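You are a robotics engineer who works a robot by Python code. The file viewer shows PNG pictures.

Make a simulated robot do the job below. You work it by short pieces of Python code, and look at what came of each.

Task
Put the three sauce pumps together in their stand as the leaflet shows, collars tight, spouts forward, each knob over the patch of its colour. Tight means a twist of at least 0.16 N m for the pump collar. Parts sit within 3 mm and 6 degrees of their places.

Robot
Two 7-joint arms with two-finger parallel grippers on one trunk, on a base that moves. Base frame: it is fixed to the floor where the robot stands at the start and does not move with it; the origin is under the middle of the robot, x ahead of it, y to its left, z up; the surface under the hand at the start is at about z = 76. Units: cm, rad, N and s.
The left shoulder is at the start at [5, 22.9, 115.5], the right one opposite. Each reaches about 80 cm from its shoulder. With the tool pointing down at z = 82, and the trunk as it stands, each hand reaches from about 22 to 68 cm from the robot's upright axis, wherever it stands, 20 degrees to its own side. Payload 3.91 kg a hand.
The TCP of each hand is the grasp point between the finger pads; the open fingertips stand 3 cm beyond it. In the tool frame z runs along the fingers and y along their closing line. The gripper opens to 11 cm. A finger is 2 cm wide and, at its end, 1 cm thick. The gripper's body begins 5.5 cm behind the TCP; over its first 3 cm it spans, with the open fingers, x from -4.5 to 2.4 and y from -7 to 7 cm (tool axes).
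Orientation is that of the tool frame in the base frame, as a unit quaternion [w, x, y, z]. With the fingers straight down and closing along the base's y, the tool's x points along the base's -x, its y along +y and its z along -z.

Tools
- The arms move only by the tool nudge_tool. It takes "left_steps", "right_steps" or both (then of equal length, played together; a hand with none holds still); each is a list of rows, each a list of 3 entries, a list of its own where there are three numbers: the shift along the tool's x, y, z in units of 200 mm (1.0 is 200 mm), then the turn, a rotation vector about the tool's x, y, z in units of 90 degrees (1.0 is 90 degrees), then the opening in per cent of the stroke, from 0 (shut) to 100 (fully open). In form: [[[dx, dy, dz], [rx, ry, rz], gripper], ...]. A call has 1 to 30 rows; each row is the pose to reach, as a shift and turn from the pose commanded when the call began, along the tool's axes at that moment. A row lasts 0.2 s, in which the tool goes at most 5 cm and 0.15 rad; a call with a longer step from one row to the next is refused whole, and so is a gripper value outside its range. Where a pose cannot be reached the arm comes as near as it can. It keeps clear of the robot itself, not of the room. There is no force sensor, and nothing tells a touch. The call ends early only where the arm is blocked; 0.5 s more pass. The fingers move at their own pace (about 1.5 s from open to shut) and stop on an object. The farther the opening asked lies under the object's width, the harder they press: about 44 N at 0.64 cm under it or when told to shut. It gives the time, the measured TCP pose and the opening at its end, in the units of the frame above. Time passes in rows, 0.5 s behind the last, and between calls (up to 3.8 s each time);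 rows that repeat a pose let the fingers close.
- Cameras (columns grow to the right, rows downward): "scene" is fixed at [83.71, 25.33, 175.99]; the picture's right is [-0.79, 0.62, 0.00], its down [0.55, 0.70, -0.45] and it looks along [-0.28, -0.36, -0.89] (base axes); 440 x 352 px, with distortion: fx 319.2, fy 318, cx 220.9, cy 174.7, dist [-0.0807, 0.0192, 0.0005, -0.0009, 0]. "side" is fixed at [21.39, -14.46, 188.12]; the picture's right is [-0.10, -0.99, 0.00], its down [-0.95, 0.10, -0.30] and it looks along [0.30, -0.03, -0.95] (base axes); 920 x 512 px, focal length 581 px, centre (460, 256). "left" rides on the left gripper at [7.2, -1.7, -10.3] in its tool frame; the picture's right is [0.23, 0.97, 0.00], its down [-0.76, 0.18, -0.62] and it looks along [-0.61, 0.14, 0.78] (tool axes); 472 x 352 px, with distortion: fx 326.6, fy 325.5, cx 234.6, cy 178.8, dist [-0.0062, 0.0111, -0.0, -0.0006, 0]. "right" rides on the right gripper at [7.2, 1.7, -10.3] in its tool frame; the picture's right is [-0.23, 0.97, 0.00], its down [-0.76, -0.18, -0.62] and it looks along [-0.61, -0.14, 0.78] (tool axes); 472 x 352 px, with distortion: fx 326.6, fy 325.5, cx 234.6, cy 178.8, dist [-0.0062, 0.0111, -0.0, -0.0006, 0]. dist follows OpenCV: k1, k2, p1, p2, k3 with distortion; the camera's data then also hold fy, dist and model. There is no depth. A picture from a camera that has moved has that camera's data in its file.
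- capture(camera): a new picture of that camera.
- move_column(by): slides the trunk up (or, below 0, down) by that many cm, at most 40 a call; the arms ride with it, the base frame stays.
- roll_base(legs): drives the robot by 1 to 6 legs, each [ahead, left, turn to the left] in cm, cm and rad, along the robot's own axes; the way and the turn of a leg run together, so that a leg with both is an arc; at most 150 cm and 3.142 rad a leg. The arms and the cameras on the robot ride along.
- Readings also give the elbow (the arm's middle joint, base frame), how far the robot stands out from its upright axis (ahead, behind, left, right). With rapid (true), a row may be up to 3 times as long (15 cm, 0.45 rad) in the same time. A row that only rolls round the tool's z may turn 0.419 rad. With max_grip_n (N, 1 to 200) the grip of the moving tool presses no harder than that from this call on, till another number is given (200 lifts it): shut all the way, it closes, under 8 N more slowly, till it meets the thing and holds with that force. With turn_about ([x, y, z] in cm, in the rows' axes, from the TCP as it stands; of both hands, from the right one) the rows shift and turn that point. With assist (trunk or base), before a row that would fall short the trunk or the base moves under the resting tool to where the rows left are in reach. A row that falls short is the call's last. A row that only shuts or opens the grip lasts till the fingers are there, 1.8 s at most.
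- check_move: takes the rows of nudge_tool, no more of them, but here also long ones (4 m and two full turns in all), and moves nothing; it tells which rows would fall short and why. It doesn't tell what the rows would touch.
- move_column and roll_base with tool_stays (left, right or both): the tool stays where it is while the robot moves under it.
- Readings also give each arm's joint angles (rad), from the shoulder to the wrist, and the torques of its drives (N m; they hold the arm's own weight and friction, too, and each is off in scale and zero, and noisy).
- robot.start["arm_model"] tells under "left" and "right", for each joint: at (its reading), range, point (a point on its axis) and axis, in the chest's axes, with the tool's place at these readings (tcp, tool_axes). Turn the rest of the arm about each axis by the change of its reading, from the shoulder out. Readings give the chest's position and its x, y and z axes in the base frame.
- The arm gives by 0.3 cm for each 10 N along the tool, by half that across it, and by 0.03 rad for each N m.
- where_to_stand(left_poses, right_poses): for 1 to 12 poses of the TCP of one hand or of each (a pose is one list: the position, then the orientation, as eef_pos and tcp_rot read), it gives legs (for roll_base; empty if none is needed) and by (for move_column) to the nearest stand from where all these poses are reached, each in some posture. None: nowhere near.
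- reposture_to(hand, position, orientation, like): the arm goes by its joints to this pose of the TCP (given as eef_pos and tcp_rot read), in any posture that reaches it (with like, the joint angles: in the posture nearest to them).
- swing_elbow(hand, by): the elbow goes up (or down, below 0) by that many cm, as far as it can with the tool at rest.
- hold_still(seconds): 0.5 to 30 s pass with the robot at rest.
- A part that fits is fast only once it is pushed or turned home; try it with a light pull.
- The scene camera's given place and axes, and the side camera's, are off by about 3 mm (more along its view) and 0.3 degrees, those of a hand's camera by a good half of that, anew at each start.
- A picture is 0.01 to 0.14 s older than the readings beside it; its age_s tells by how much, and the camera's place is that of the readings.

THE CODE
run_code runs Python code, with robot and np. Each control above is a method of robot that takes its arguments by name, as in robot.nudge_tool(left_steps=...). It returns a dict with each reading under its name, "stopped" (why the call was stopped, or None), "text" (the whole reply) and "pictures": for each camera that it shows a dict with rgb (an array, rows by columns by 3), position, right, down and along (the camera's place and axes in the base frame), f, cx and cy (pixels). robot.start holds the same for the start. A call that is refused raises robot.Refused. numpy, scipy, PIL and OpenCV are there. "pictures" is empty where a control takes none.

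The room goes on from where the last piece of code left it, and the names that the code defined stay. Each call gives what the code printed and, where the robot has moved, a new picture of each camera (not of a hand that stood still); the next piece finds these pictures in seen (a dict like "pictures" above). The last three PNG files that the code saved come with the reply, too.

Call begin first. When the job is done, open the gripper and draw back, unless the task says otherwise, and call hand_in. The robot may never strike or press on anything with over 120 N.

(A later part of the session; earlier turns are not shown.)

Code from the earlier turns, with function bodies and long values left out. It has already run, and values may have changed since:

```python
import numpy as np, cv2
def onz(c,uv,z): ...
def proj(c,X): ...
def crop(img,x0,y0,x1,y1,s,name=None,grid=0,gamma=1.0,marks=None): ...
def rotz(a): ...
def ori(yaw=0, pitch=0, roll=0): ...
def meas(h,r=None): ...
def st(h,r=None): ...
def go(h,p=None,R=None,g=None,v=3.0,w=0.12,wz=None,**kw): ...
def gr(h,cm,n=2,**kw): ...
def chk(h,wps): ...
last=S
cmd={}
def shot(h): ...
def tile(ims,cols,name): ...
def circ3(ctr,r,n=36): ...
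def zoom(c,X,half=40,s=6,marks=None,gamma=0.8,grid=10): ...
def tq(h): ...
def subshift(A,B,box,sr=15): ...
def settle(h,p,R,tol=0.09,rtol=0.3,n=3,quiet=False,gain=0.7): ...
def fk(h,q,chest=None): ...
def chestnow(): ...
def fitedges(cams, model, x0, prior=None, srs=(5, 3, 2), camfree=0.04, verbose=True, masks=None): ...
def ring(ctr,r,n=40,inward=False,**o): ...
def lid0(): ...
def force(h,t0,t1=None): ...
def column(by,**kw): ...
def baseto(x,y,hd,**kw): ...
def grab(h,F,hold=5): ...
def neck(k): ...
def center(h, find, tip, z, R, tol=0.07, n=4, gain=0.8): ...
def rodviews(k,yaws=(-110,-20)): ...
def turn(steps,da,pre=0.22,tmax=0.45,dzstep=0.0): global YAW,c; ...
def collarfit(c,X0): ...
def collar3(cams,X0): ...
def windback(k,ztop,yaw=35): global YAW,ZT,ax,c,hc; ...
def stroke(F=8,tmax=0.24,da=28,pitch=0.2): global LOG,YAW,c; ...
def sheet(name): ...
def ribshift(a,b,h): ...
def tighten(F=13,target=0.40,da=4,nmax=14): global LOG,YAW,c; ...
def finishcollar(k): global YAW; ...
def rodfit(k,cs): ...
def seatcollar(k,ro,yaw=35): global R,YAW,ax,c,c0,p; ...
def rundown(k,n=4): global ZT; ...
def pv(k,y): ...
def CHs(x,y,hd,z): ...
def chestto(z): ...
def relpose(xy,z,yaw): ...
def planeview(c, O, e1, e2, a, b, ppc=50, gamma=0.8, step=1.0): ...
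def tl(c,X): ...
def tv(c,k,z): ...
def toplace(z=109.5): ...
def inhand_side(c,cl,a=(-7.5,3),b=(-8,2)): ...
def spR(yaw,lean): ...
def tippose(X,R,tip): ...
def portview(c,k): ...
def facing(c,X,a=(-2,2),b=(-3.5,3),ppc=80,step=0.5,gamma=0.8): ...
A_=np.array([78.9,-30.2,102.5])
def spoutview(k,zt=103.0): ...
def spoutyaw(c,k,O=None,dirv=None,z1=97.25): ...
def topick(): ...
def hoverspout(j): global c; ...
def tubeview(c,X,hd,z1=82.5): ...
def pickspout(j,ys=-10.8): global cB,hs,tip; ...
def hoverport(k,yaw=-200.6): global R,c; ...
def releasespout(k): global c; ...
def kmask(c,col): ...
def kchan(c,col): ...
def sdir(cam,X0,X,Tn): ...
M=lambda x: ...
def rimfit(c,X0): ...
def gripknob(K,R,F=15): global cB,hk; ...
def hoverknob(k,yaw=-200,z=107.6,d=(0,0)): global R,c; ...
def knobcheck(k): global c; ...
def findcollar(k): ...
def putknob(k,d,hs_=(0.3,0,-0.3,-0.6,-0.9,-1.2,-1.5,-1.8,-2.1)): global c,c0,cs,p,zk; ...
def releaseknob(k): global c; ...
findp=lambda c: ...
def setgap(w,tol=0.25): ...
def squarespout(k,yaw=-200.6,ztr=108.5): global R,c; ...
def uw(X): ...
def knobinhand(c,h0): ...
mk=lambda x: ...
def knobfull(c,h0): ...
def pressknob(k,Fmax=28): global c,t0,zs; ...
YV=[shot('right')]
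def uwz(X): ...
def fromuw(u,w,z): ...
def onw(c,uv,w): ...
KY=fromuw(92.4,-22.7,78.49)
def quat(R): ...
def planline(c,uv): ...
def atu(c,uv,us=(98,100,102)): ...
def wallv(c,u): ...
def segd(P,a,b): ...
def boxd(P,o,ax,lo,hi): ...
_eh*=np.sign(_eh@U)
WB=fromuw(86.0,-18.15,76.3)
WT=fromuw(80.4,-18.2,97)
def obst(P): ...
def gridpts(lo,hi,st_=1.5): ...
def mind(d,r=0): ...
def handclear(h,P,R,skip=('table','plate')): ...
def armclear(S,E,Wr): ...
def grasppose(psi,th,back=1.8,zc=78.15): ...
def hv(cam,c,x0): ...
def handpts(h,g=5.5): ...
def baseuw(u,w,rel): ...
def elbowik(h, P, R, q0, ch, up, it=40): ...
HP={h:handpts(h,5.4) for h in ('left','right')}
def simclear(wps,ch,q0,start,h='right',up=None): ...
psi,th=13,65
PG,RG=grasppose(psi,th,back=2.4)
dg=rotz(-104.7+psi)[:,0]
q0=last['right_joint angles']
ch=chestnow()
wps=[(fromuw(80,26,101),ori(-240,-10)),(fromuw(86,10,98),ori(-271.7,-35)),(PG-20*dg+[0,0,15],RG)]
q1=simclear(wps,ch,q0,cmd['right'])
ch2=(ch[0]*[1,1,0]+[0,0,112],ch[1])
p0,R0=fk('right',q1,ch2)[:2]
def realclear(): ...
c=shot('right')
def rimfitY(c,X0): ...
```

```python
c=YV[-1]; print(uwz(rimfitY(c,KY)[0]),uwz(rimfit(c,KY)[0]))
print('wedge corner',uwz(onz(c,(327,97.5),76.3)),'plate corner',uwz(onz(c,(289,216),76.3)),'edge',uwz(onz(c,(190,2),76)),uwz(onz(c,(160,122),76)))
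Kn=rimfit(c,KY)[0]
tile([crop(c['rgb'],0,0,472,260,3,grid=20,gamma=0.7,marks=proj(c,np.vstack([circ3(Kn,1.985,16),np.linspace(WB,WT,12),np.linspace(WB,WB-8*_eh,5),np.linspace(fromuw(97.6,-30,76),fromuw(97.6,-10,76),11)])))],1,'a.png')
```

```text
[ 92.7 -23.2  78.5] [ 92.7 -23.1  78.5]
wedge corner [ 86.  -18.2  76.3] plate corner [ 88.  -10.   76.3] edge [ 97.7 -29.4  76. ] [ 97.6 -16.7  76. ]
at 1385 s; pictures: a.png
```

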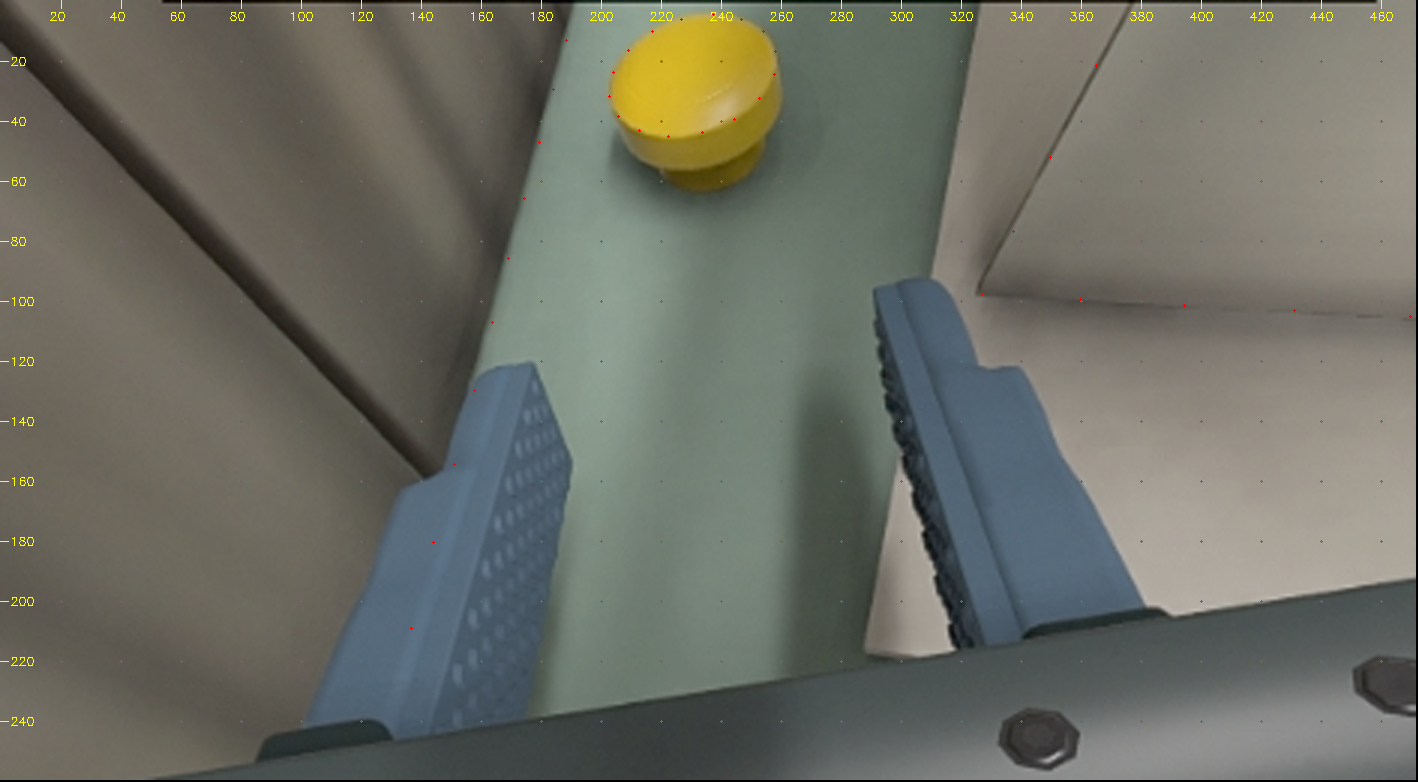

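```python
KY=Kn.copy(); HP['right']=handpts('right',5.1)
for psi,th,cz in ((13,65,112.2),(14,64,112.2),(14,64,111),(15,64,111)):
    PG,RG=grasppose(psi,th,back=2.4,zc=78.1); dg=rotz(-104.7+psi)[:,0]; ch=chestnow(); ch=(ch[0]*[1,1,0]+[0,0,cz],ch[1]); print(psi,th,cz)
    q0=last['right_joint angles']; p0,R0=fk('right',q0,ch)[:2]
    simclear([(PG-7*dg+[0,0,1.5],RG),(PG-3.5*dg+[0,0,0.3],RG),(PG,RG)],ch,q0,(p0,R0))
```

```text
13 65 112.2
[ 90.6 -14.1  80.6] q [ 0.71  1.54 -1.94  0.86 -1.89  1.14  2.31] e 0.0 elbow [ 65.    2.5 109.5] d 57.1 arm 6.7 pumps hand 2.3 wedge low 2.4
[ 91.4 -17.5  79.4] q [ 0.57  1.44 -2.02  0.67 -1.68  0.99  2.23] e 0.0 elbow [ 65.    3.6 106.9] d 58.9 arm 5.3 pumps hand 1.8 wedge low 1.2
[ 92.2 -20.9  79.1] q [ 0.34  1.33 -2.03  0.41 -1.35  0.88  2.05] e 0.0 elbow [ 64.1   3.7 103.2] d 60.5 arm 2.8 pumps hand 1.0 wedge low 0.9
14 64 112.2
[ 90.4 -14.2  80.7] q [ 0.72  1.56 -1.94  0.9  -1.91  1.12  2.32] e 0.0 elbow [ 64.9   2.  110.1] d 56.6 arm 7.0 pumps hand 2.2 wedge low 2.4
[ 91.3 -17.6  79.5] q [ 0.6   1.47 -2.03  0.72 -1.7   0.97  2.24] e 0.0 elbow [ 65.    3.1 107.7] d 58.5 arm 5.4 sheet hand 1.7 wedge low 1.2
[ 92.1 -21.   79.2] q [ 0.38  1.37 -2.06  0.48 -1.39  0.85  2.08] e 0.0 elbow [ 64.4   3.5 104.4] d 60.2 arm 3.3 sheet hand 0.9 wedge low 0.9
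14 64 111
[ 90.4 -14.2  80.7] q [ 0.74  1.6  -1.92  0.94 -1.95  1.15  2.31] e 0.0 elbow [ 64.7   1.3 109.9] d 56.1 arm 6.4 pumps hand 2.2 wedge low 2.4
[ 91.3 -17.6  79.5] q [ 0.64  1.52 -2.02  0.77 -1.76  1.    2.25] e 0.0 elbow [ 65.    2.5 107.8] d 58.0 arm 5.2 sheet hand 1.7 wedge low 1.2
[ 92.1 -21.   79.2] q [ 0.47  1.42 -2.09  0.56 -1.46  0.86  2.11] e 0.0 elbow [ 64.7   3.2 105. ] d 59.7 arm 3.2 sheet hand 0.9 wedge low 0.9
15 64 111
[ 90.3 -14.2  80.7] q [ 0.74  1.62 -1.92  0.98 -1.97  1.14  2.33] e 0.0 elbow [ 64.6   1.  110.2] d 55.8 arm 6.6 pumps hand 2.0 wedge low 2.4
[ 91.2 -17.6  79.5] q [ 0.65  1.54 -2.03  0.8  -1.79  0.99  2.27] e 0.0 elbow [ 64.9   2.2 108.2] d 57.7 arm 5.0 sheet hand 1.6 wedge low 1.2
[ 92.1 -21.   79.2] q [ 0.49  1.44 -2.11  0.6  -1.5   0.85  2.14] e 0.0 elbow [ 64.8   3.  105.5] d 59.5 arm 3.1 sheet hand 0.7 wedge low 0.9
at 1385 s; pictures: none, as the robot has not moved
```

```python
column(-1.3); psi,th=12.5,65; PG,RG=grasppose(psi,th,back=2.5,zc=78.1); dg=rotz(-104.7+psi)[:,0]
def creep(pts,R,minarm=2.2):
    global c
    for P_ in pts:
        t0=tq('right'); r=go('right',P_,R,v=0.5,quiet=True); a=realclear(); F=force('right',t0); c=shot('right'); e=c['P']-cmd['right'][0]
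        print('    dF',F.round(1),'knob',np.round(uwz(rimfit(c,KY)[0]),2))
        if last['stopped'] or np.abs(e).max()>0.45 or a<minarm or np.linalg.norm(F)>7: print('HALT'); return False
    return True
go('right',PG-10*dg+[0,0,2.5],RG,v=0.7,quiet=True)
ok=creep([PG-8*dg+[0,0,1.8],PG-6.5*dg+[0,0,1.2],PG-5*dg+[0,0,0.7],PG-3.5*dg+[0,0,0.3]],RG)
print(tl(c,rimfit(c,KY)[0]),c['gap'])
tile([crop(c['rgb'],60,0,420,240,3,gamma=0.7)],1,'a.png')
```

```text
column [15.66, 11.44, 110.96] None
[ 90.5 -13.1  80.8] q [ 0.76  1.58 -1.9   0.93 -1.96  1.21  2.31] elbow [ 65.    1.5 109.4] chest 110.97 arm 6.1 pumps hand 2.8 wall low 2.6 err [ 0.05 -0.03 -0.15]
    dF [-0.   2.1  0.5] knob [ 92.5 -22.9  78.5]
[ 90.6 -14.4  80.4] q [ 0.72  1.55 -1.94  0.87 -1.9   1.15  2.3 ] elbow [ 64.9   2.2 108.7] chest 110.97 arm 5.8 pumps hand 2.2 wedge low 2.3 err [-0.11  0.11  0.08]
    dF [-0.2  2.2  0.8] knob [ 92.6 -23.   78.5]
[ 91.  -15.9  79.7] q [ 0.67  1.52 -1.97  0.79 -1.82  1.09  2.27] elbow [ 65.    2.4 108.1] chest 110.97 arm 5.3 pumps hand 2.1 wedge low 1.6 err [-0.07  0.11 -0.13]
    dF [0.5 0.5 0. ] knob [ 92.6 -22.9  78.5]
[ 91.2 -17.3  79.3] q [ 0.61  1.49 -2.    0.72 -1.73  1.02  2.24] elbow [ 65.    3.1 107. ] chest 110.97 arm 4.8 pumps hand 1.6 wedge low 1.1 err [-0.13  0.17 -0.15]
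    dF [-0.6  2.1  0.2] knob [ 92.6 -22.9  78.5]
[ 1.619 -0.032  5.62 ] 5.0
at 1391 s; pictures: scene, right, left, side, a.png
```

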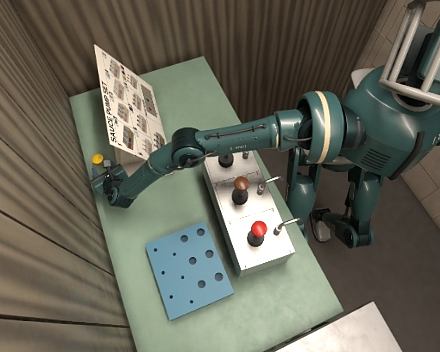

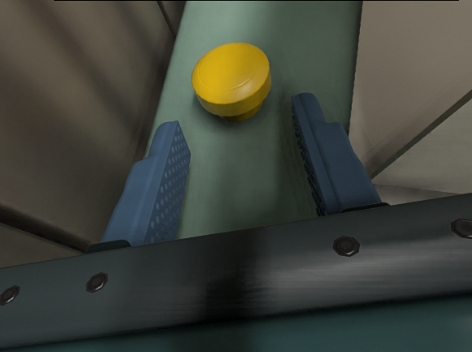

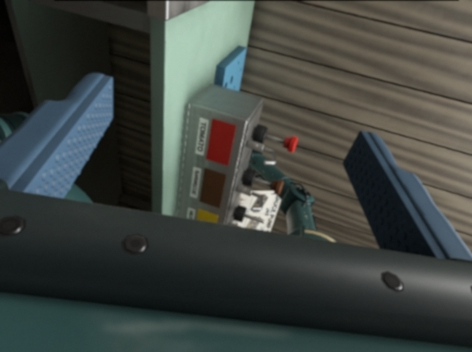

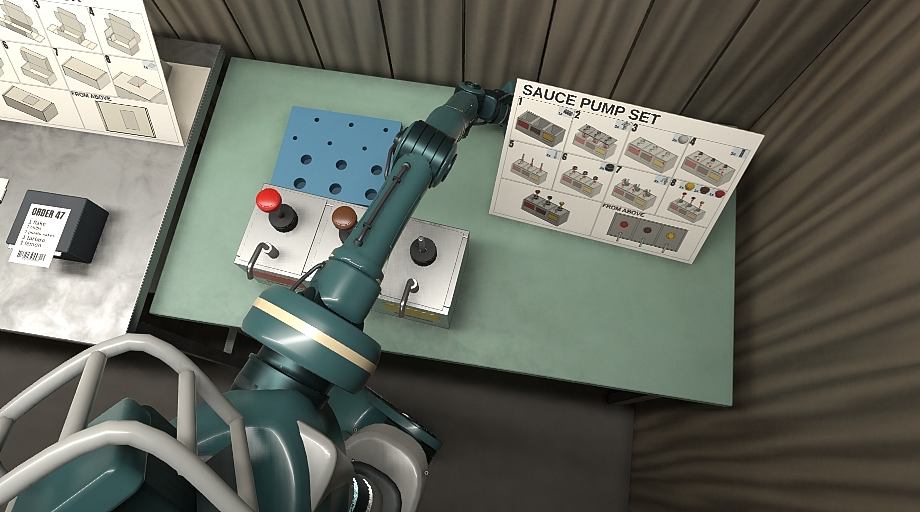

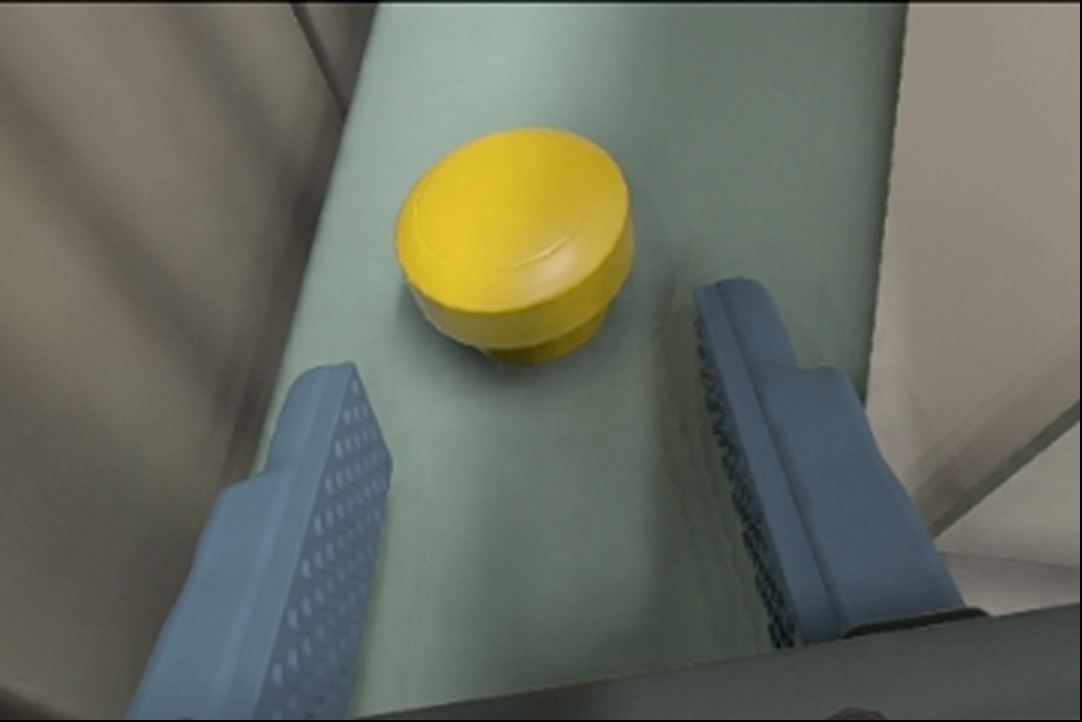

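```python
ok=creep([PG-2.5*dg+[0,0,0.2],PG-1.6*dg+[0,0,0.1],PG-0.8*dg+[0,0,0.05],PG+[0,0,0.05]],RG,minarm=2.0)
print(tl(c,rimfit(c,KY)[0]),c['gap'])
tile([crop(c['rgb'],60,0,420,240,3,gamma=0.7)],1,'a.png')
```

```text
[ 91.6 -18.3  79.2] q [ 0.56  1.47 -2.01  0.67 -1.67  0.99  2.21] elbow [ 64.9   3.2 106.2] chest 110.97 arm 4.5 pumps hand 1.7 wall low 1.1 err [-0.01  0.16 -0.12]
    dF [-0.7  2.7  0.4] knob [ 92.6 -23.   78.5]
[ 91.8 -19.2  79.2] q [ 0.52  1.44 -2.02  0.61 -1.59  0.96  2.17] elbow [ 64.7   3.6 105.6] chest 110.97 arm 4.0 pumps hand 1.5 wall low 1.1 err [ 0.03  0.1  -0.03]
    dF [0.6 0.4 1.5] knob [ 92.6 -23.   78.5]
[ 92.1 -19.9  79.1] q [ 0.46  1.41 -2.02  0.54 -1.51  0.93  2.12] elbow [ 64.8   3.3 104.3] chest 110.97 arm 3.4 pumps hand 1.1 wall low 1.0 err [ 0.2   0.12 -0.08]
    dF [-0.2  0.3 -0.8] knob [ 92.6 -22.8  78.5]
[ 92.1 -20.9  79. ] q [ 0.4   1.39 -2.02  0.5  -1.45  0.9   2.09] elbow [ 64.7   3.4 103.8] chest 110.97 arm 2.9 pumps hand 1.0 wedge low 0.9 err [-0.11 -0.   -0.16]
    dF [-0.   2.9  1.7] knob [ 92.6 -23.   78.5]
[ 0.359 -0.081  2.253] 5.0
at 1395 s; pictures: scene, right, side, a.png
```

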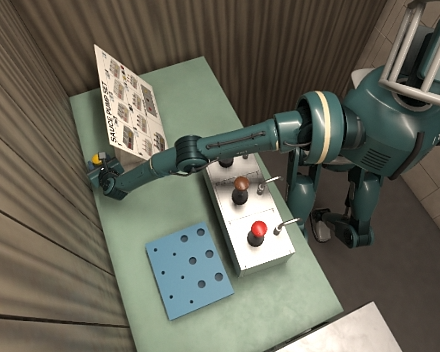

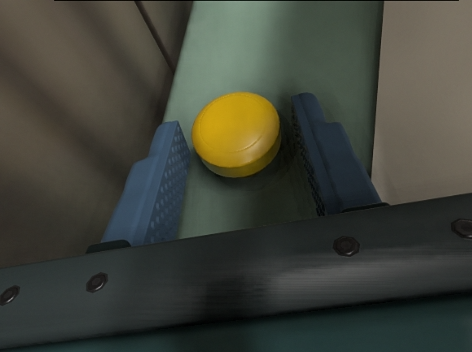

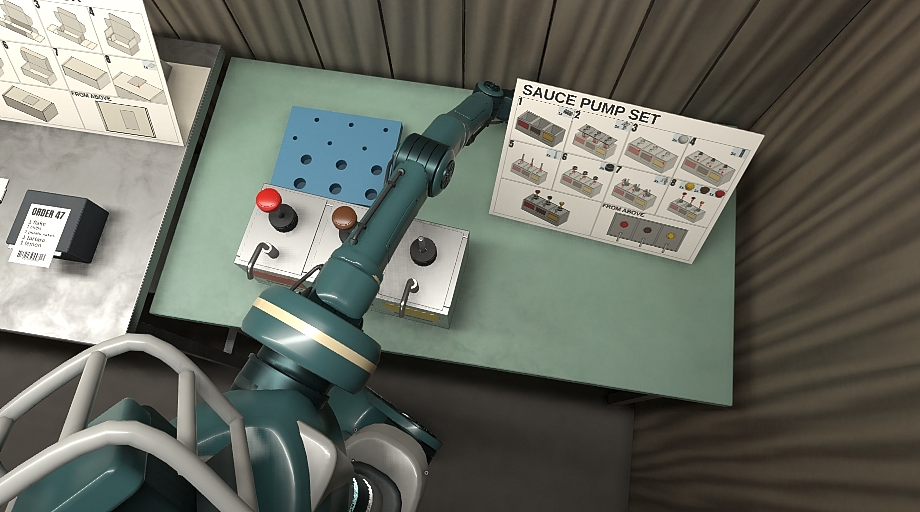

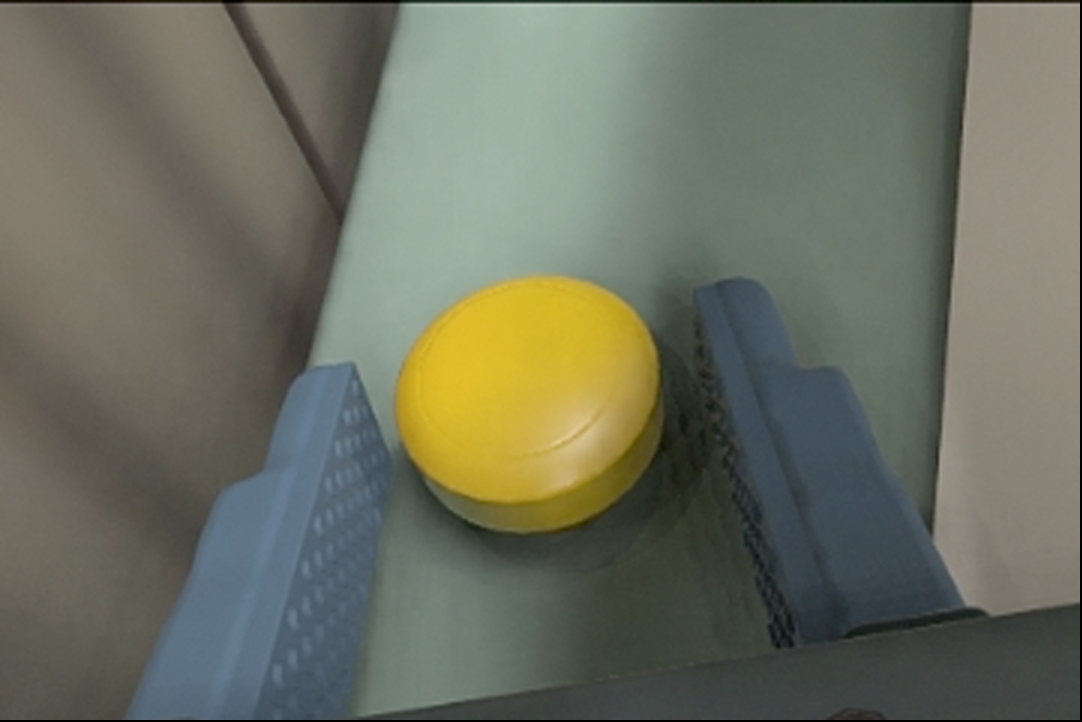

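```python
grab('right',18,hold=8); cB=shot('right'); YBX=(192,92,282,180)
def ycheck(tag=''):
    global c
    c=shot('right'); sh=subshift(cB,c,(205,100,270,170)); realclear(); print('    shift',sh.round(2),'gap',c['gap']); return np.abs(sh).max()<2 and c['gap']>3.7
hY=tl(cB,rimfit(cB,KY)[0]); print('in hand',hY.round(2)); cs=[cB]
if cB['gap']>3.7:
    for P_ in (PG+[0,0,0.5],PG-1.2*dg+[0,0,0.55],PG-3*dg+[0,0,0.6],PG-6*dg+[0,0,0.6],PG-10*dg+[0,0,0.6]):
        go('right',P_,RG,v=0.4,quiet=True); ok=ycheck(); cs.append(c)
        if not ok or last['stopped']: break
tile([crop(x['rgb'],160,60,320,200,2,gamma=0.7) for x in cs],6,'a.png')
```

```text
gap 3.85
in hand [0.37 0.01 2.26]
[ 92.  -21.1  79.5] q [ 0.42  1.42 -2.02  0.53 -1.48  0.91  2.1 ] elbow [ 64.7   3.2 104.6] chest 110.97 arm 3.4 pumps hand 0.9 wedge low 1.3 err [-0.19 -0.19 -0.17]
    shift [0.26 0.03] gap 3.85
[ 91.8 -19.8  79.8] q [ 0.5   1.45 -2.01  0.62 -1.59  0.95  2.16] elbow [ 64.7   3.  105.7] chest 110.97 arm 4.1 pumps hand 1.4 wall low 1.6 err [-0.08 -0.07  0.1 ]
    shift [-0.04 -0.04] gap 3.85
[ 91.2 -18.   79.8] q [ 0.58  1.5  -1.98  0.73 -1.73  1.01  2.23] elbow [ 65.2   2.6 107.1] chest 110.97 arm 4.9 pumps hand 1.6 wedge low 1.6 err [-0.35  0.04  0.04]
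    shift [0.42 0.14] gap 3.85
[ 90.7 -15.   79.7] q [ 0.66  1.53 -1.92  0.84 -1.86  1.12  2.3 ] elbow [ 65.1   2.6 108.4] chest 110.97 arm 5.5 pumps hand 2.0 wedge low 1.6 err [-0.14  0.07 -0.02]
    shift [7.3  8.08] gap 3.85
at 1404 s; pictures: scene, right, side, a.png
```

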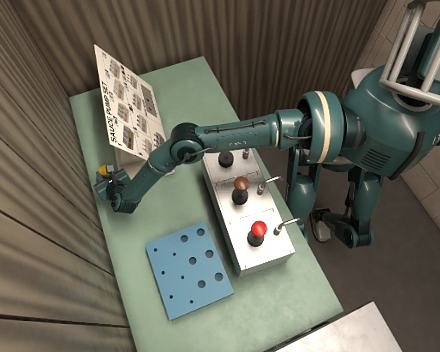

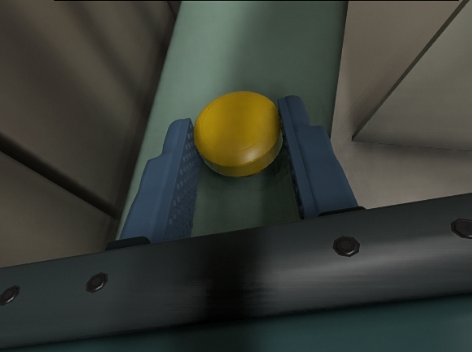

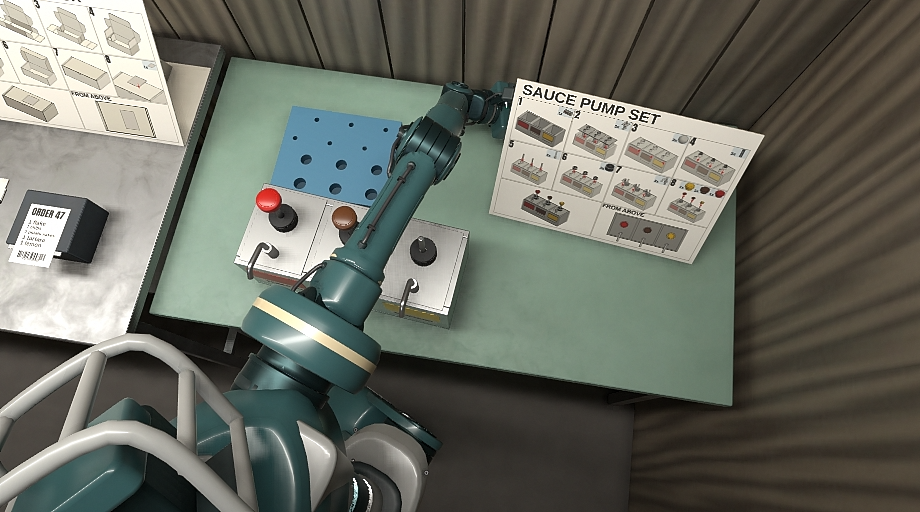

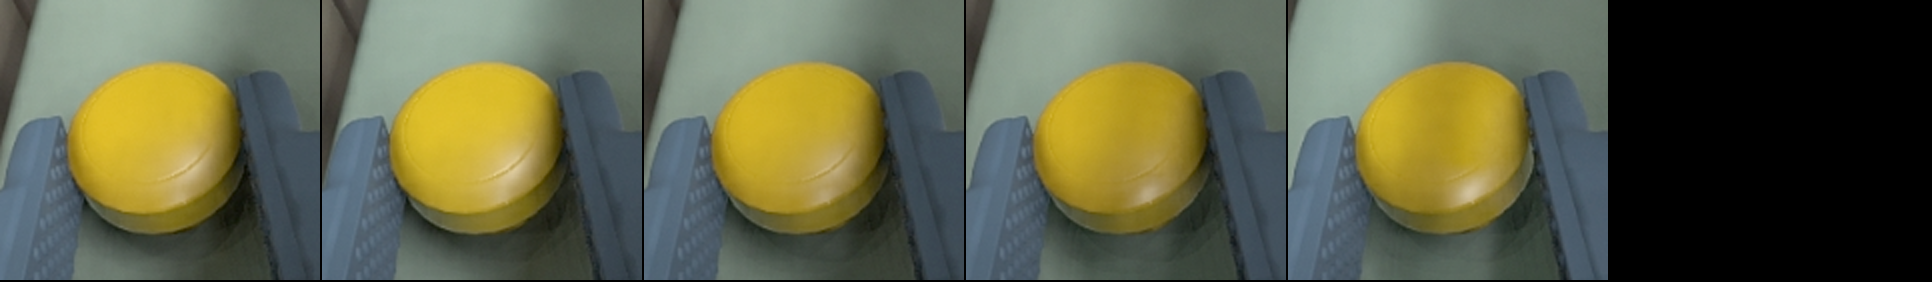

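```python
def ycent(c):
    m=(kmask(c,'yellow')>0.75); m[:70]=0; m[200:]=0; m[:,:180]=0; m[:,300:]=0
    from scipy.ndimage import binary_fill_holes
    m=binary_fill_holes(m); yy,xx=np.nonzero(m); return np.array([xx.min(),xx.max(),yy.min(),yy.max()])
print([ycent(x) for x in cs])
def tcpfor(u,w,dz,psi):
    R_=ori(-104.7+psi,65,180); return fromuw(u,w,78.49+dz)-R_@hY,R_
for tgt in ((76,-1,8),(78,-1,8),(75,0,0)):
    wps=[(PG-12*dg+[0,0,0.7],RG),(PG-18*dg+[0,0,0.8],RG),tcpfor(84,-2,0.8,10),tcpfor(tgt[0],tgt[1],0.7,tgt[2]),tcpfor(tgt[0],tgt[1],0,tgt[2])]
    print(tgt); simclear(wps,chestnow(),last['right_joint angles'],cmd['right'])
```

```text
[array([194, 280,  92, 176]), array([194, 280,  92, 176]), array([194, 280,  92, 176]), array([194, 280,  92, 176]), array([194, 280,  92, 176])]
(76, -1, 8)
[89.6 -9.1 79.9] q [ 0.77  1.56 -1.83  0.99 -2.02  1.32  2.37] e 0.0 elbow [ 65.    2.4 108.9] d 55.6 arm 5.7 pumps hand 2.4 wedge low 1.6
[88.3 -3.3 80. ] q [ 0.85  1.53 -1.76  1.09 -2.09  1.49  2.42] e 0.0 elbow [ 65.2   3.2 108.6] d 54.2 arm 5.9 tray hand 4.0 wall low 1.7
[83.6  0.2 79.9] q [ 0.88  1.56 -1.73  1.3  -2.09  1.65  2.57] e 0.0 elbow [ 65.1   2.7 109.2] d 51.0 arm 5.9 tray hand 2.2 tray low 1.7
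[75.7  1.2 79.8] q [ 0.87  1.64 -1.74  1.63 -2.03  1.76  2.82] e 0.0 elbow [ 64.5   0.9 110.8] d 44.8 arm 5.8 tray hand 1.6 tray low 1.6
[75.7  1.2 79.1] q [ 0.86  1.62 -1.75  1.61 -2.03  1.74  2.83] e 0.0 elbow [ 64.7   1.3 110.4] d 45.2 arm 5.1 tray hand 0.9 tray low 0.9
(78, -1, 8)
[89.6 -9.1 79.9] q [ 0.77  1.56 -1.83  0.99 -2.02  1.32  2.37] e 0.0 elbow [ 65.    2.4 108.9] d 55.6 arm 5.7 pumps hand 2.4 wedge low 1.6
[88.3 -3.3 80. ] q [ 0.85  1.53 -1.76  1.09 -2.09  1.49  2.42] e 0.0 elbow [ 65.2   3.2 108.6] d 54.2 arm 5.9 tray hand 4.0 wall low 1.7
[83.6  0.2 79.9] q [ 0.88  1.56 -1.73  1.3  -2.09  1.65  2.57] e 0.0 elbow [ 65.1   2.7 109.2] d 51.0 arm 5.9 tray hand 2.2 tray low 1.7
[77.7  1.2 79.8] q [ 0.88  1.62 -1.73  1.54 -2.04  1.74  2.76] e 0.0 elbow [ 64.7   1.4 110.4] d 46.5 arm 5.8 tray hand 1.6 tray low 1.6
[77.7  1.2 79.1] q [ 0.87  1.6  -1.74  1.53 -2.04  1.73  2.76] e 0.0 elbow [ 64.8   1.8 110. ] d 46.8 arm 5.1 tray hand 0.9 tray low 0.9
(75, 0, 0)
[89.6 -9.1 79.9] q [ 0.77  1.56 -1.83  0.99 -2.02  1.32  2.37] e 0.0 elbow [ 65.    2.4 108.9] d 55.6 arm 5.7 pumps hand 2.4 wedge low 1.6
[88.3 -3.3 80. ] q [ 0.85  1.53 -1.76  1.09 -2.09  1.49  2.42] e 0.0 elbow [ 65.2   3.2 108.6] d 54.2 arm 5.9 tray hand 4.0 wall low 1.7
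[83.6  0.2 79.9] q [ 0.88  1.56 -1.73  1.3  -2.09  1.65  2.57] e 0.0 elbow [ 65.1   2.7 109.2] d 51.0 arm 5.9 tray hand 2.2 tray low 1.7
[75.   2.2 79.8] q [ 0.89  1.6  -1.72  1.55 -1.92  1.81  2.85] e 0.0 elbow [ 64.8   1.8 110. ] d 46.4 arm 5.8 tray hand 1.5 tray low 1.6
[75.   2.2 79.1] q [ 0.88  1.58 -1.73  1.53 -1.91  1.8   2.86] e 0.0 elbow [ 65.    2.2 109.6] d 46.8 arm 5.1 tray hand 0.9 tray low 0.9
at 1404 s; pictures: none, as the robot has not moved
```

```python
y0=ycent(cB)
def ycheck():
    global c
    c=shot('right'); realclear(); d=ycent(c)-y0; print('    outline',d,'gap',c['gap']); return np.abs(d).max()<=2 and c['gap']>3.7 and not last['stopped']
ok=True
for wp in [(PG-12*dg+[0,0,0.7],RG),(PG-17*dg+[0,0,0.8],RG),tcpfor(84,-2.5,0.8,9),tcpfor(77.5,-1,0.7,5)]:
    go('right',*wp,v=0.7,w=0.03,quiet=True); ok=ycheck()
    if not ok: break
if ok:
    P_,R=tcpfor(77.5,-1,0,5); t0=tq('right')
    for dz in (0.4,0.2,0.05,-0.1,-0.2):
        go('right',P_+[0,0,dz],R,v=0.2,quiet=True); c=shot('right'); F=force('right',t0)
        print(dz,'rim z',(c['P']+c['R']@hY)[2].round(2),(c['P']-cmd['right'][0]).round(2),F.round(1),ycent(c)-y0)
        if F[2]>2.5: break
```

```text
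[89.5 -9.1 80. ] q [ 0.76  1.56 -1.81  1.   -2.02  1.32  2.37] elbow [ 65.    2.4 109.1] chest 110.97 arm 6.0 pumps hand 3.8 wall low 1.8 err [-0.07  0.04  0.09]
    outline [ 0  0  0 -1] gap 3.85
[88.4 -4.2 80. ] q [ 0.81  1.54 -1.74  1.09 -2.09  1.46  2.41] elbow [ 65.4   2.9 108.8] chest 110.97 arm 6.0 tray hand 4.7 tray low 1.8 err [-0.06  0.05  0.03]
    outline [ 0  0 -1 -1] gap 3.85
[83.4 -0.3 79.8] q [ 0.83  1.57 -1.69  1.31 -2.08  1.65  2.58] elbow [ 65.1   2.5 109.4] chest 110.97 arm 5.8 tray hand 2.4 tray low 1.6 err [-0.27  0.11 -0.11]
    outline [ 0 -1 -1 -2] gap 3.85
[77.3  1.2 79.8] q [ 0.81  1.61 -1.67  1.52 -2.    1.76  2.77] elbow [ 65.    1.6 110.4] chest 110.97 arm 5.7 tray hand 1.7 tray low 1.6 err [ 0.01 -0.04  0.01]
    outline [0 0 0 0] gap 3.85
0.4 rim z 78.93 [-0.11 -0.02  0.04] [-0.1  0.9  0.5] [0 0 0 0]
0.2 rim z 78.73 [-0.17 -0.05  0.04] [-0.2  1.9  1. ] [0 0 0 0]
0.05 rim z 78.53 [-0.15 -0.05 -0.01] [-0.3  1.2  0.6] [0 0 0 0]
-0.1 rim z 78.51 [-0.16  0.01  0.11] [-0.2  2.1  4.6] [0 0 0 0]
at 1415 s; pictures: scene, right, side
```

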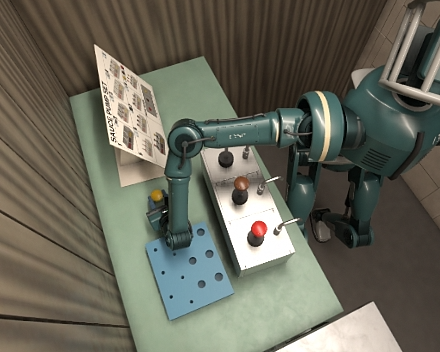

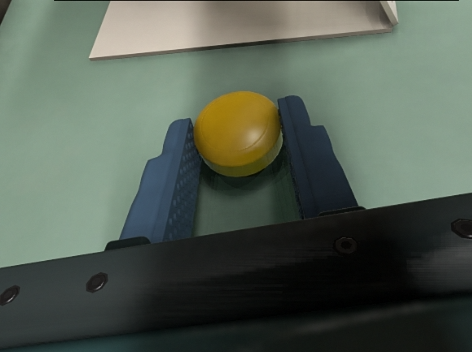

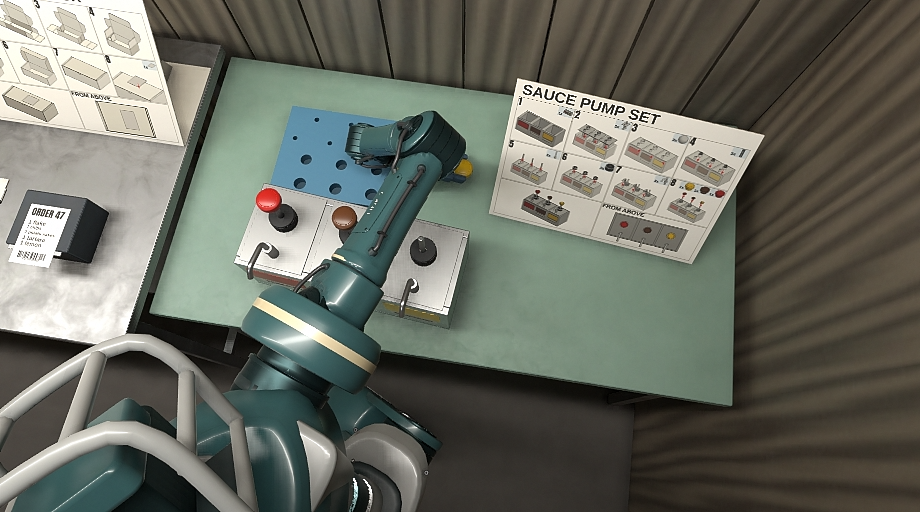

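```python
go('right',P_+[0,0,0.0],R,v=0.2,quiet=True); gr('right',4.5,n=3,quiet=True); gr('right',6.5,n=3,quiet=True); c=shot('right'); assert c['gap']>6
KY=rimfit(c,c['P']+c['R']@hY)[0]; print(KY,uwz(KY))
go('right',P_+[0,0,5],R,v=1,quiet=True); realclear()
chestto(121.7); realclear()
wps=[(fromuw(80,10,98),ori(-260,-40)),(fromuw(80,22,102),ori(-235,-10)),(fromuw(76,30,107),ori(-205))]
simclear(wps,chestnow(),last['right_joint angles'],cmd['right'])
for wp in wps:
    assert 'every row' in chk('right',[wp])['text']; go('right',*wp,v=2,w=0.1,quiet=True); assert realclear()>5
```

```text
[ 74.495 -20.668  78.454] [77.3 -1.1 78.5]
[77.2  1.1 84.2] q [ 0.84  1.71 -1.6   1.63 -2.02  1.84  2.74] elbow [ 64.   -0.3 112.5] chest 110.97 arm 7.5 pumps hand 5.6 sheet low 6.0 err [-0.17 -0.08  0.07]
column [15.71, 11.35, 121.62] None
[77.   1.1 94.7] q [ 0.84  1.71 -1.6   1.63 -2.02  1.85  2.74] elbow [ 64.1  -0.5 123. ] chest 121.62 arm 13.3 pumps hand 6.9 sheet low 16.5 err [0. 0. 0.]
[80. 10. 98.] q [ 0.99  1.83 -1.42  1.78 -2.01  1.64  2.41] e 0.0 elbow [ 62.5  -3.2 125.1] d 41.4 arm 13.6 pumps hand 8.3 sheet low 16.9
[ 80.  22. 102.] q [ 1.16  1.77 -1.27  1.68 -1.67  1.51  1.86] e 0.0 elbow [ 63.2  -2.2 123.8] d 43.7 arm 16.9 pumps hand 11.3 wall low 19.5
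[ 76.  30. 107.] q [ 1.26  1.6  -1.13  1.64 -1.55  1.7   1.44] e 0.0 elbow [ 65.1   2.2 122.1] d 44.6 arm 16.9 pumps hand 11.3 wall low 23.7
every row is in reach
[80.3  9.9 98.2] q [ 0.96  1.83 -1.4   1.77 -2.    1.63  2.4 ] elbow [ 62.4  -3.2 125.5] chest 121.62 arm 16.9 pumps hand 13.2 wall low 19.3 err [ 0.25 -0.19  0.25]
every row is in reach
[ 80.1  22.1 102.2] q [ 1.16  1.76 -1.26  1.67 -1.67  1.52  1.86] elbow [ 63.1  -2.1 124.2] chest 121.82 arm 16.8 wall hand 11.1 wall low 23.1 err [0.18 0.08 0.2 ]
every row is in reach
[ 76.2  30.  107.2] q [ 1.24  1.6  -1.11  1.63 -1.55  1.7   1.43] elbow [ 65.2   2.1 122.2] chest 121.82 arm 17.1 pumps hand 11.8 wall low 28.1 err [ 0.21 -0.08  0.15]
at 1426 s; pictures: scene, right, left, side
```

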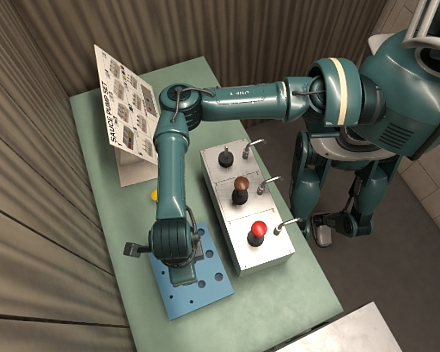

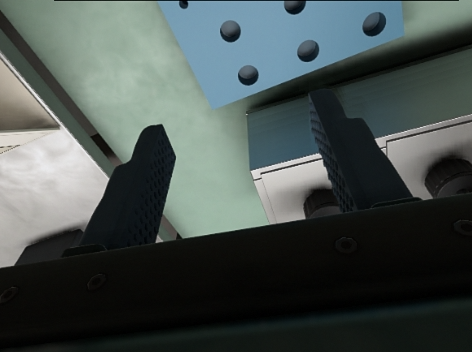

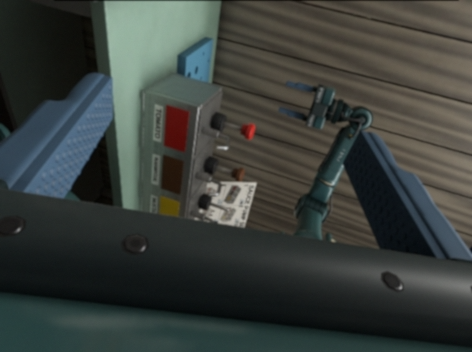

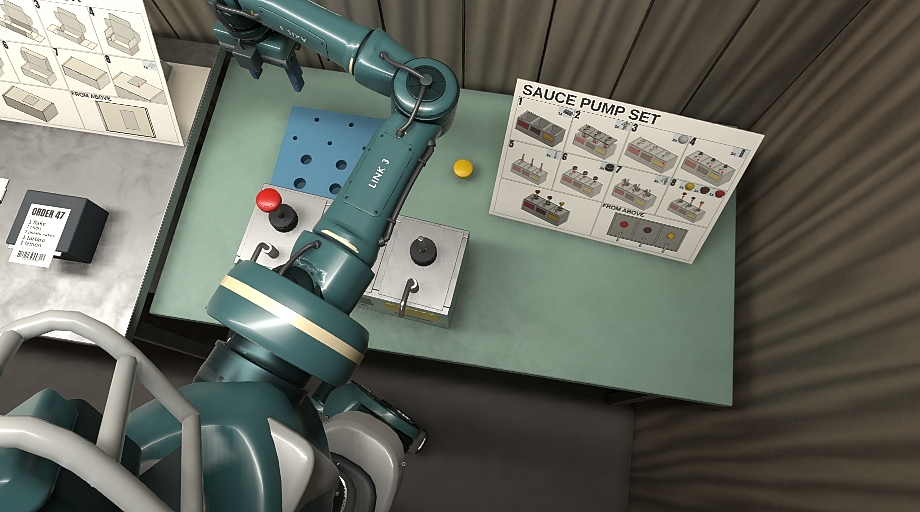

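```python
baseto(*baseuw(10,14,42)); st('right')
go('right',*relpose((54,-24),109,-190),v=3,w=0.14,quiet=True); st('right')
baseto(13.5,6,0); st('right'); st('left')
go('right',fromuw(72,8,104),ori(-105),v=3,w=0.14,quiet=True); realclear()
ch=chestnow(); ch=(ch[0]*[1,1,0]+[0,0,116],ch[1]); q0=last['right_joint angles']; p0,R0=fk('right',q0,ch)[:2]
R=ori(-105); simclear([(KY+fromuw(0,3,14),R),(KY+[0,0,5],R),(KY+[0,0,1.5],R)],ch,q0,(p0,R0))
```

```text
base [13.4, 11.29, 0.46] [13.17, 11.04, 121.69] None []
right t 1428.0 p [ 69.76 -22.14 107.18] err [0. 0. 0.] rerr [0. 0. 0.] gap 6.54 q [1.236, 1.6, -1.107, 1.632, -1.55, 1.7, 1.433] 
right t 1431.1 p [ 72.35  13.79 108.84] err [-0.09  0.03 -0.16] rerr [-0.1 -0.  -0.1] gap 6.54 q [1.52, 0.672, -1.286, 1.372, -1.662, 1.812, 0.862] 
base [13.77, 6.04, 0.002] [13.57, 6.03, 121.67] None []
right t 1433.6 p [ 67.86 -17.75 108.88] err [0. 0. 0.] rerr [0. 0. 0.] gap 6.54 q [1.518, 0.674, -1.286, 1.375, -1.662, 1.812, 0.86] 
left t 1433.6 p [ 52.3   35.12 109.41] err [0. 0. 0.] rerr [0. 0. 0.] gap 11.0 q [0.817, 1.653, -1.084, 1.969, -0.223, 0.869, -0.168] 
[ 71.9   7.8 104.2] q [ 1.49  0.43 -1.38  1.14 -1.7   1.69 -0.61] elbow [ 52.9 -15.2 119.9] chest 121.67 arm 19.9 pumps hand 12.4 pumps low 25.1 err [-0.13 -0.16  0.16]
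[77.3  1.9 92.5] q [ 1.42  0.44 -1.4   0.88 -1.74  1.56 -0.88] e 0.0 elbow [ 52.8 -15.5 112. ] d 56.9 arm 12.0 sheet hand 6.2 sheet low 13.5
[77.3 -1.1 83.5] q [ 1.28  0.46 -1.43  0.81 -1.77  1.4  -0.96] e 0.0 elbow [ 51.9 -16.2 108. ] d 57.7 arm 6.0 sheet hand 2.7 sheet low 4.5
[77.3 -1.1 80. ] q [ 1.23  0.41 -1.43  0.71 -1.78  1.33 -1.01] e 0.0 elbow [ 51.6 -14.8 106.4] d 58.6 arm 5.0 sheet hand 2.5 sheet low 1.0
at 1436 s; pictures: scene, right, left, side
```

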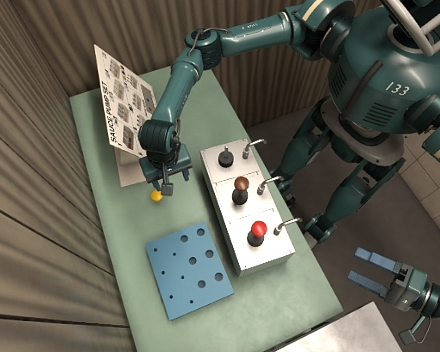

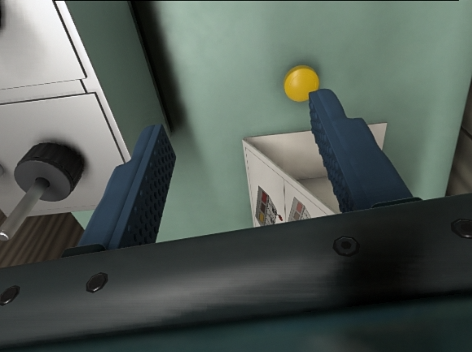

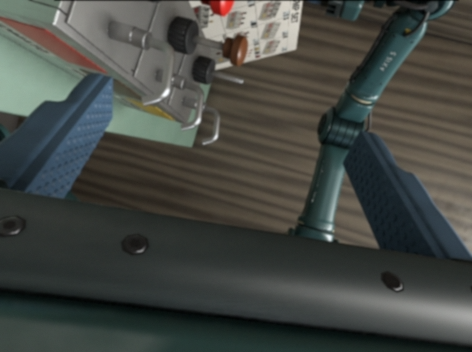

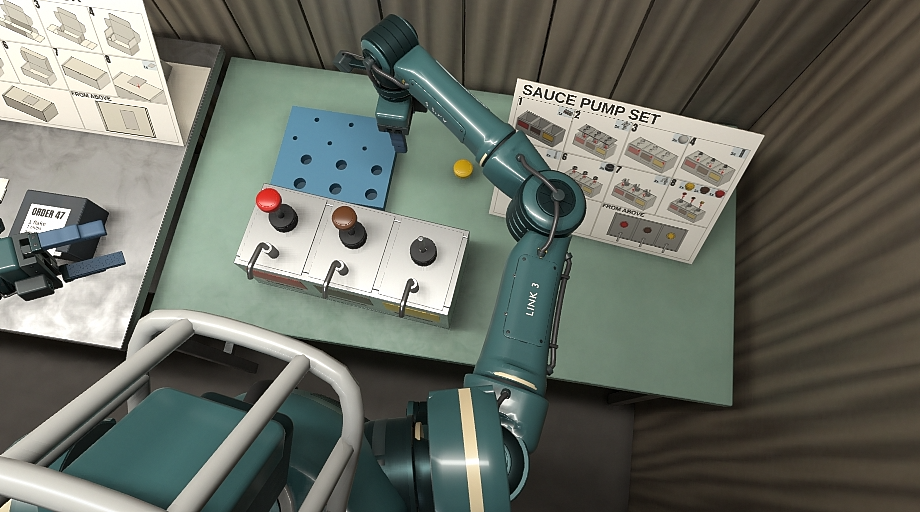

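```python
chestto(116); KY[2]=78.49; KBX=(196,88,282,170)
go('right',KY+fromuw(0,3,14),R,v=2,quiet=True); setgap(5.6); realclear(); c=shot('right'); KY=rimfit(c,KY)[0]; print(uwz(KY))
go('right',KY+[0,0,5],R,v=1.2,quiet=True); realclear(); settle('right',KY+[0,0,5],R,n=2)
c,X=center('right',lambda c:rimfit(c,KY),[0,0,5],KY[2]+5,R,tol=0.07,n=3); realclear()
gripknob(KY,R,F=22); hk=knobinhand(cB,[0.0,0,1.55]); print(hk); cYel=cB
```

```text
column [13.36, 5.99, 116.02] None
[77.4  1.8 92.6] q [ 1.43  0.44 -1.41  0.88 -1.74  1.56 -0.89] elbow [ 53.  -15.7 112.4] chest 116.01 arm 12.0 sheet hand 6.2 sheet low 13.5 err [ 0.03 -0.11  0.06]
[77.3 -1.1 78.5]
[77.4 -1.2 83.3] q [ 1.28  0.46 -1.44  0.8  -1.76  1.39 -0.97] elbow [ 51.9 -16.1 108.1] chest 116.01 arm 6.0 sheet hand 2.6 sheet low 4.3 err [ 0.12 -0.05 -0.18]
settle 2 err [ 0.04 -0.02  0.1 ] [-0.12 -0.2  -0.07]
  centre 0 off [-0.01  0.01 -0.1 ] fit 0.1 rot [0.1 0.2 0.1]
[77.3 -1.3 83.6] q [ 1.28  0.46 -1.44  0.81 -1.76  1.39 -0.96] elbow [ 52.1 -16.7 107.9] chest 116.01 arm 6.0 sheet hand 2.5 sheet low 4.6 err [-0.03 -0.14  0.13]
  centre 0 off [-0.01  0.12  0.06] fit 0.1 rot [0.1 0.3 0.2]
  centre 1 off [0.07 0.04 0.07] fit 0.1 rot [0.  0.3 0.1]
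  centre 2 off [-0.04  0.07  0.03] fit 0.1 rot [0.  0.3 0.1]
  centre 3 off [-0.11 -0.01  0.01] fit 0.1 rot [0.  0.3 0.2]
gap 3.88
in hand [-0.13 -0.01  1.53]
0.5 [ 0.1  -0.01 -0.02] [ 0.9 -0.  -2. ] [-0.04 -0.14] 3.88
1.5 [ 0.12 -0.15  0.16] [-0.2  0.1 -0.8] [-0.1  -0.39] 3.88
[-0.177 -0.028  1.573]
at 1452 s; pictures: scene, right, left, side, a.png
```

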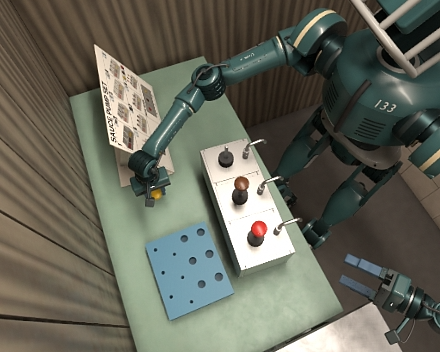

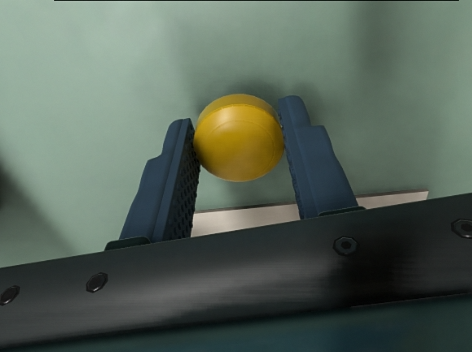

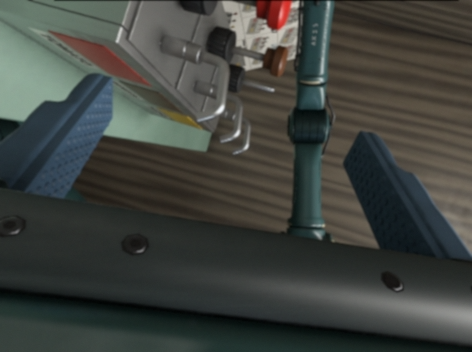

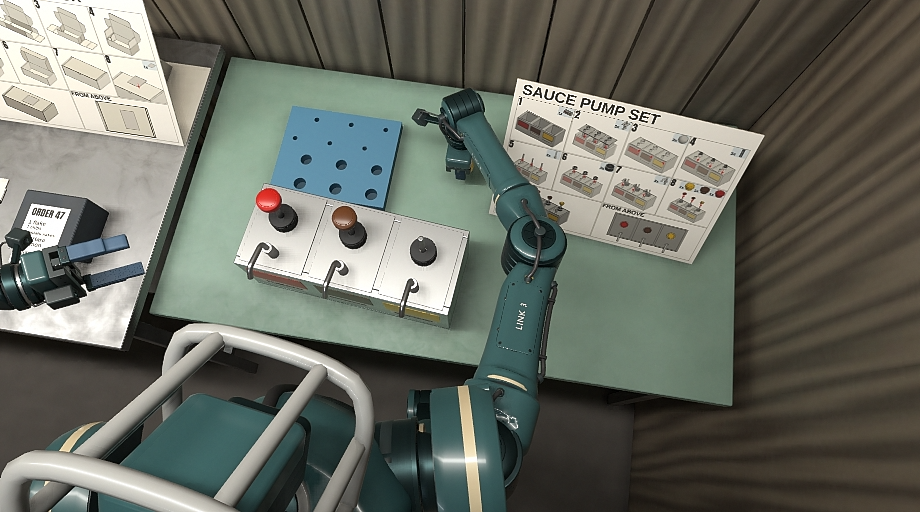

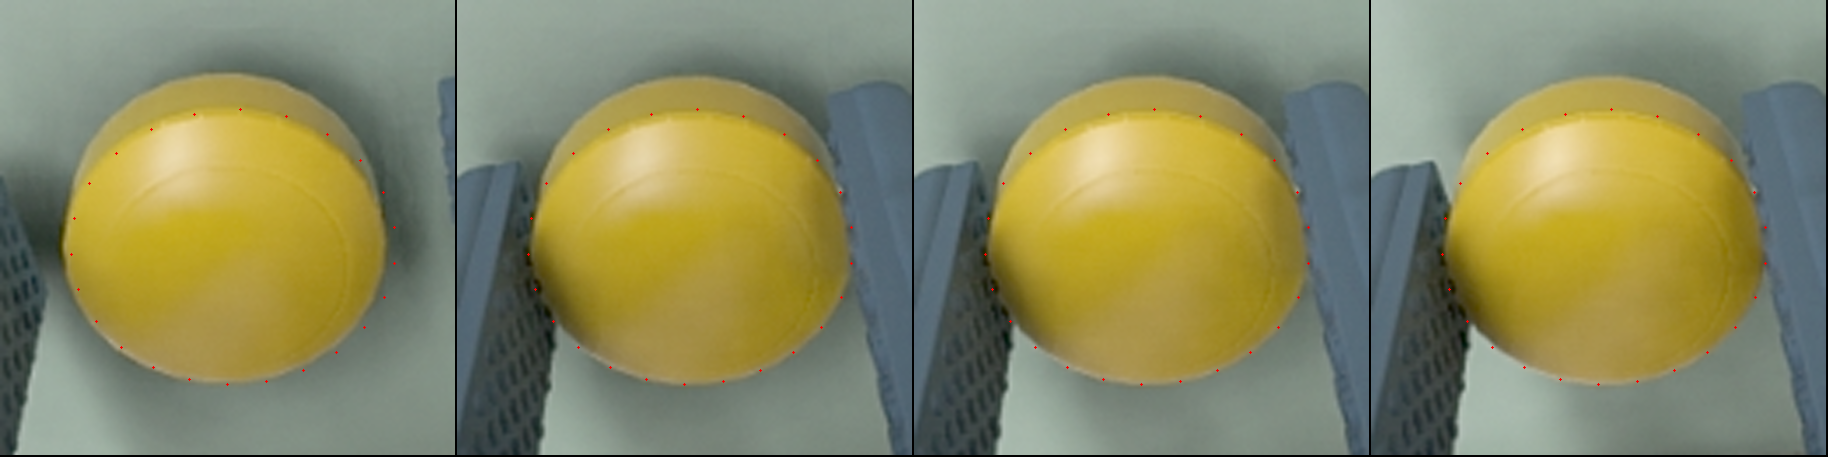

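```python
hk=np.array([-0.16,-0.02,1.56]); y0=ycent(cYel)
go('right',cmd['right'][0]+fromuw(0,1.5,4),None,v=1,quiet=True); go('right',fromuw(73,4,103.5),None,v=2,quiet=True); chestto(121.5); print(ycent(shot('right'))-y0)
k=-1; RV=rodviews(-1,yaws=(-110,-200)); print(neck(-1)); print(knobinhand(RV[0],hk))
mk=lambda x:circ3(hk,1.985,24)@x['R'].T+x['P']
tile(rodfit(-1,RV)+[zoom(x,x['P']+x['R']@[0,0,2],half=64,s=3.5,gamma=0.5,grid=0,marks=mk(x)) for x in RV],4,'a.png')
```

```text
column [13.53, 6.08, 121.55] None
[-1  1  0  1]
right t 1462.0 p [ 50.76 -10.84 108.45] err [-0.11  0.06  0.23] rerr [ 0.3 -0.1  0.2] gap 3.88 q [1.518, 0.834, -1.312, 2.122, -1.484, 1.77, 1.637] 
[ 52.75  -11.584  92.72 ]
[-0.161 -0.009  1.581]
at 1462 s; pictures: scene, right, left, side, a.png
```

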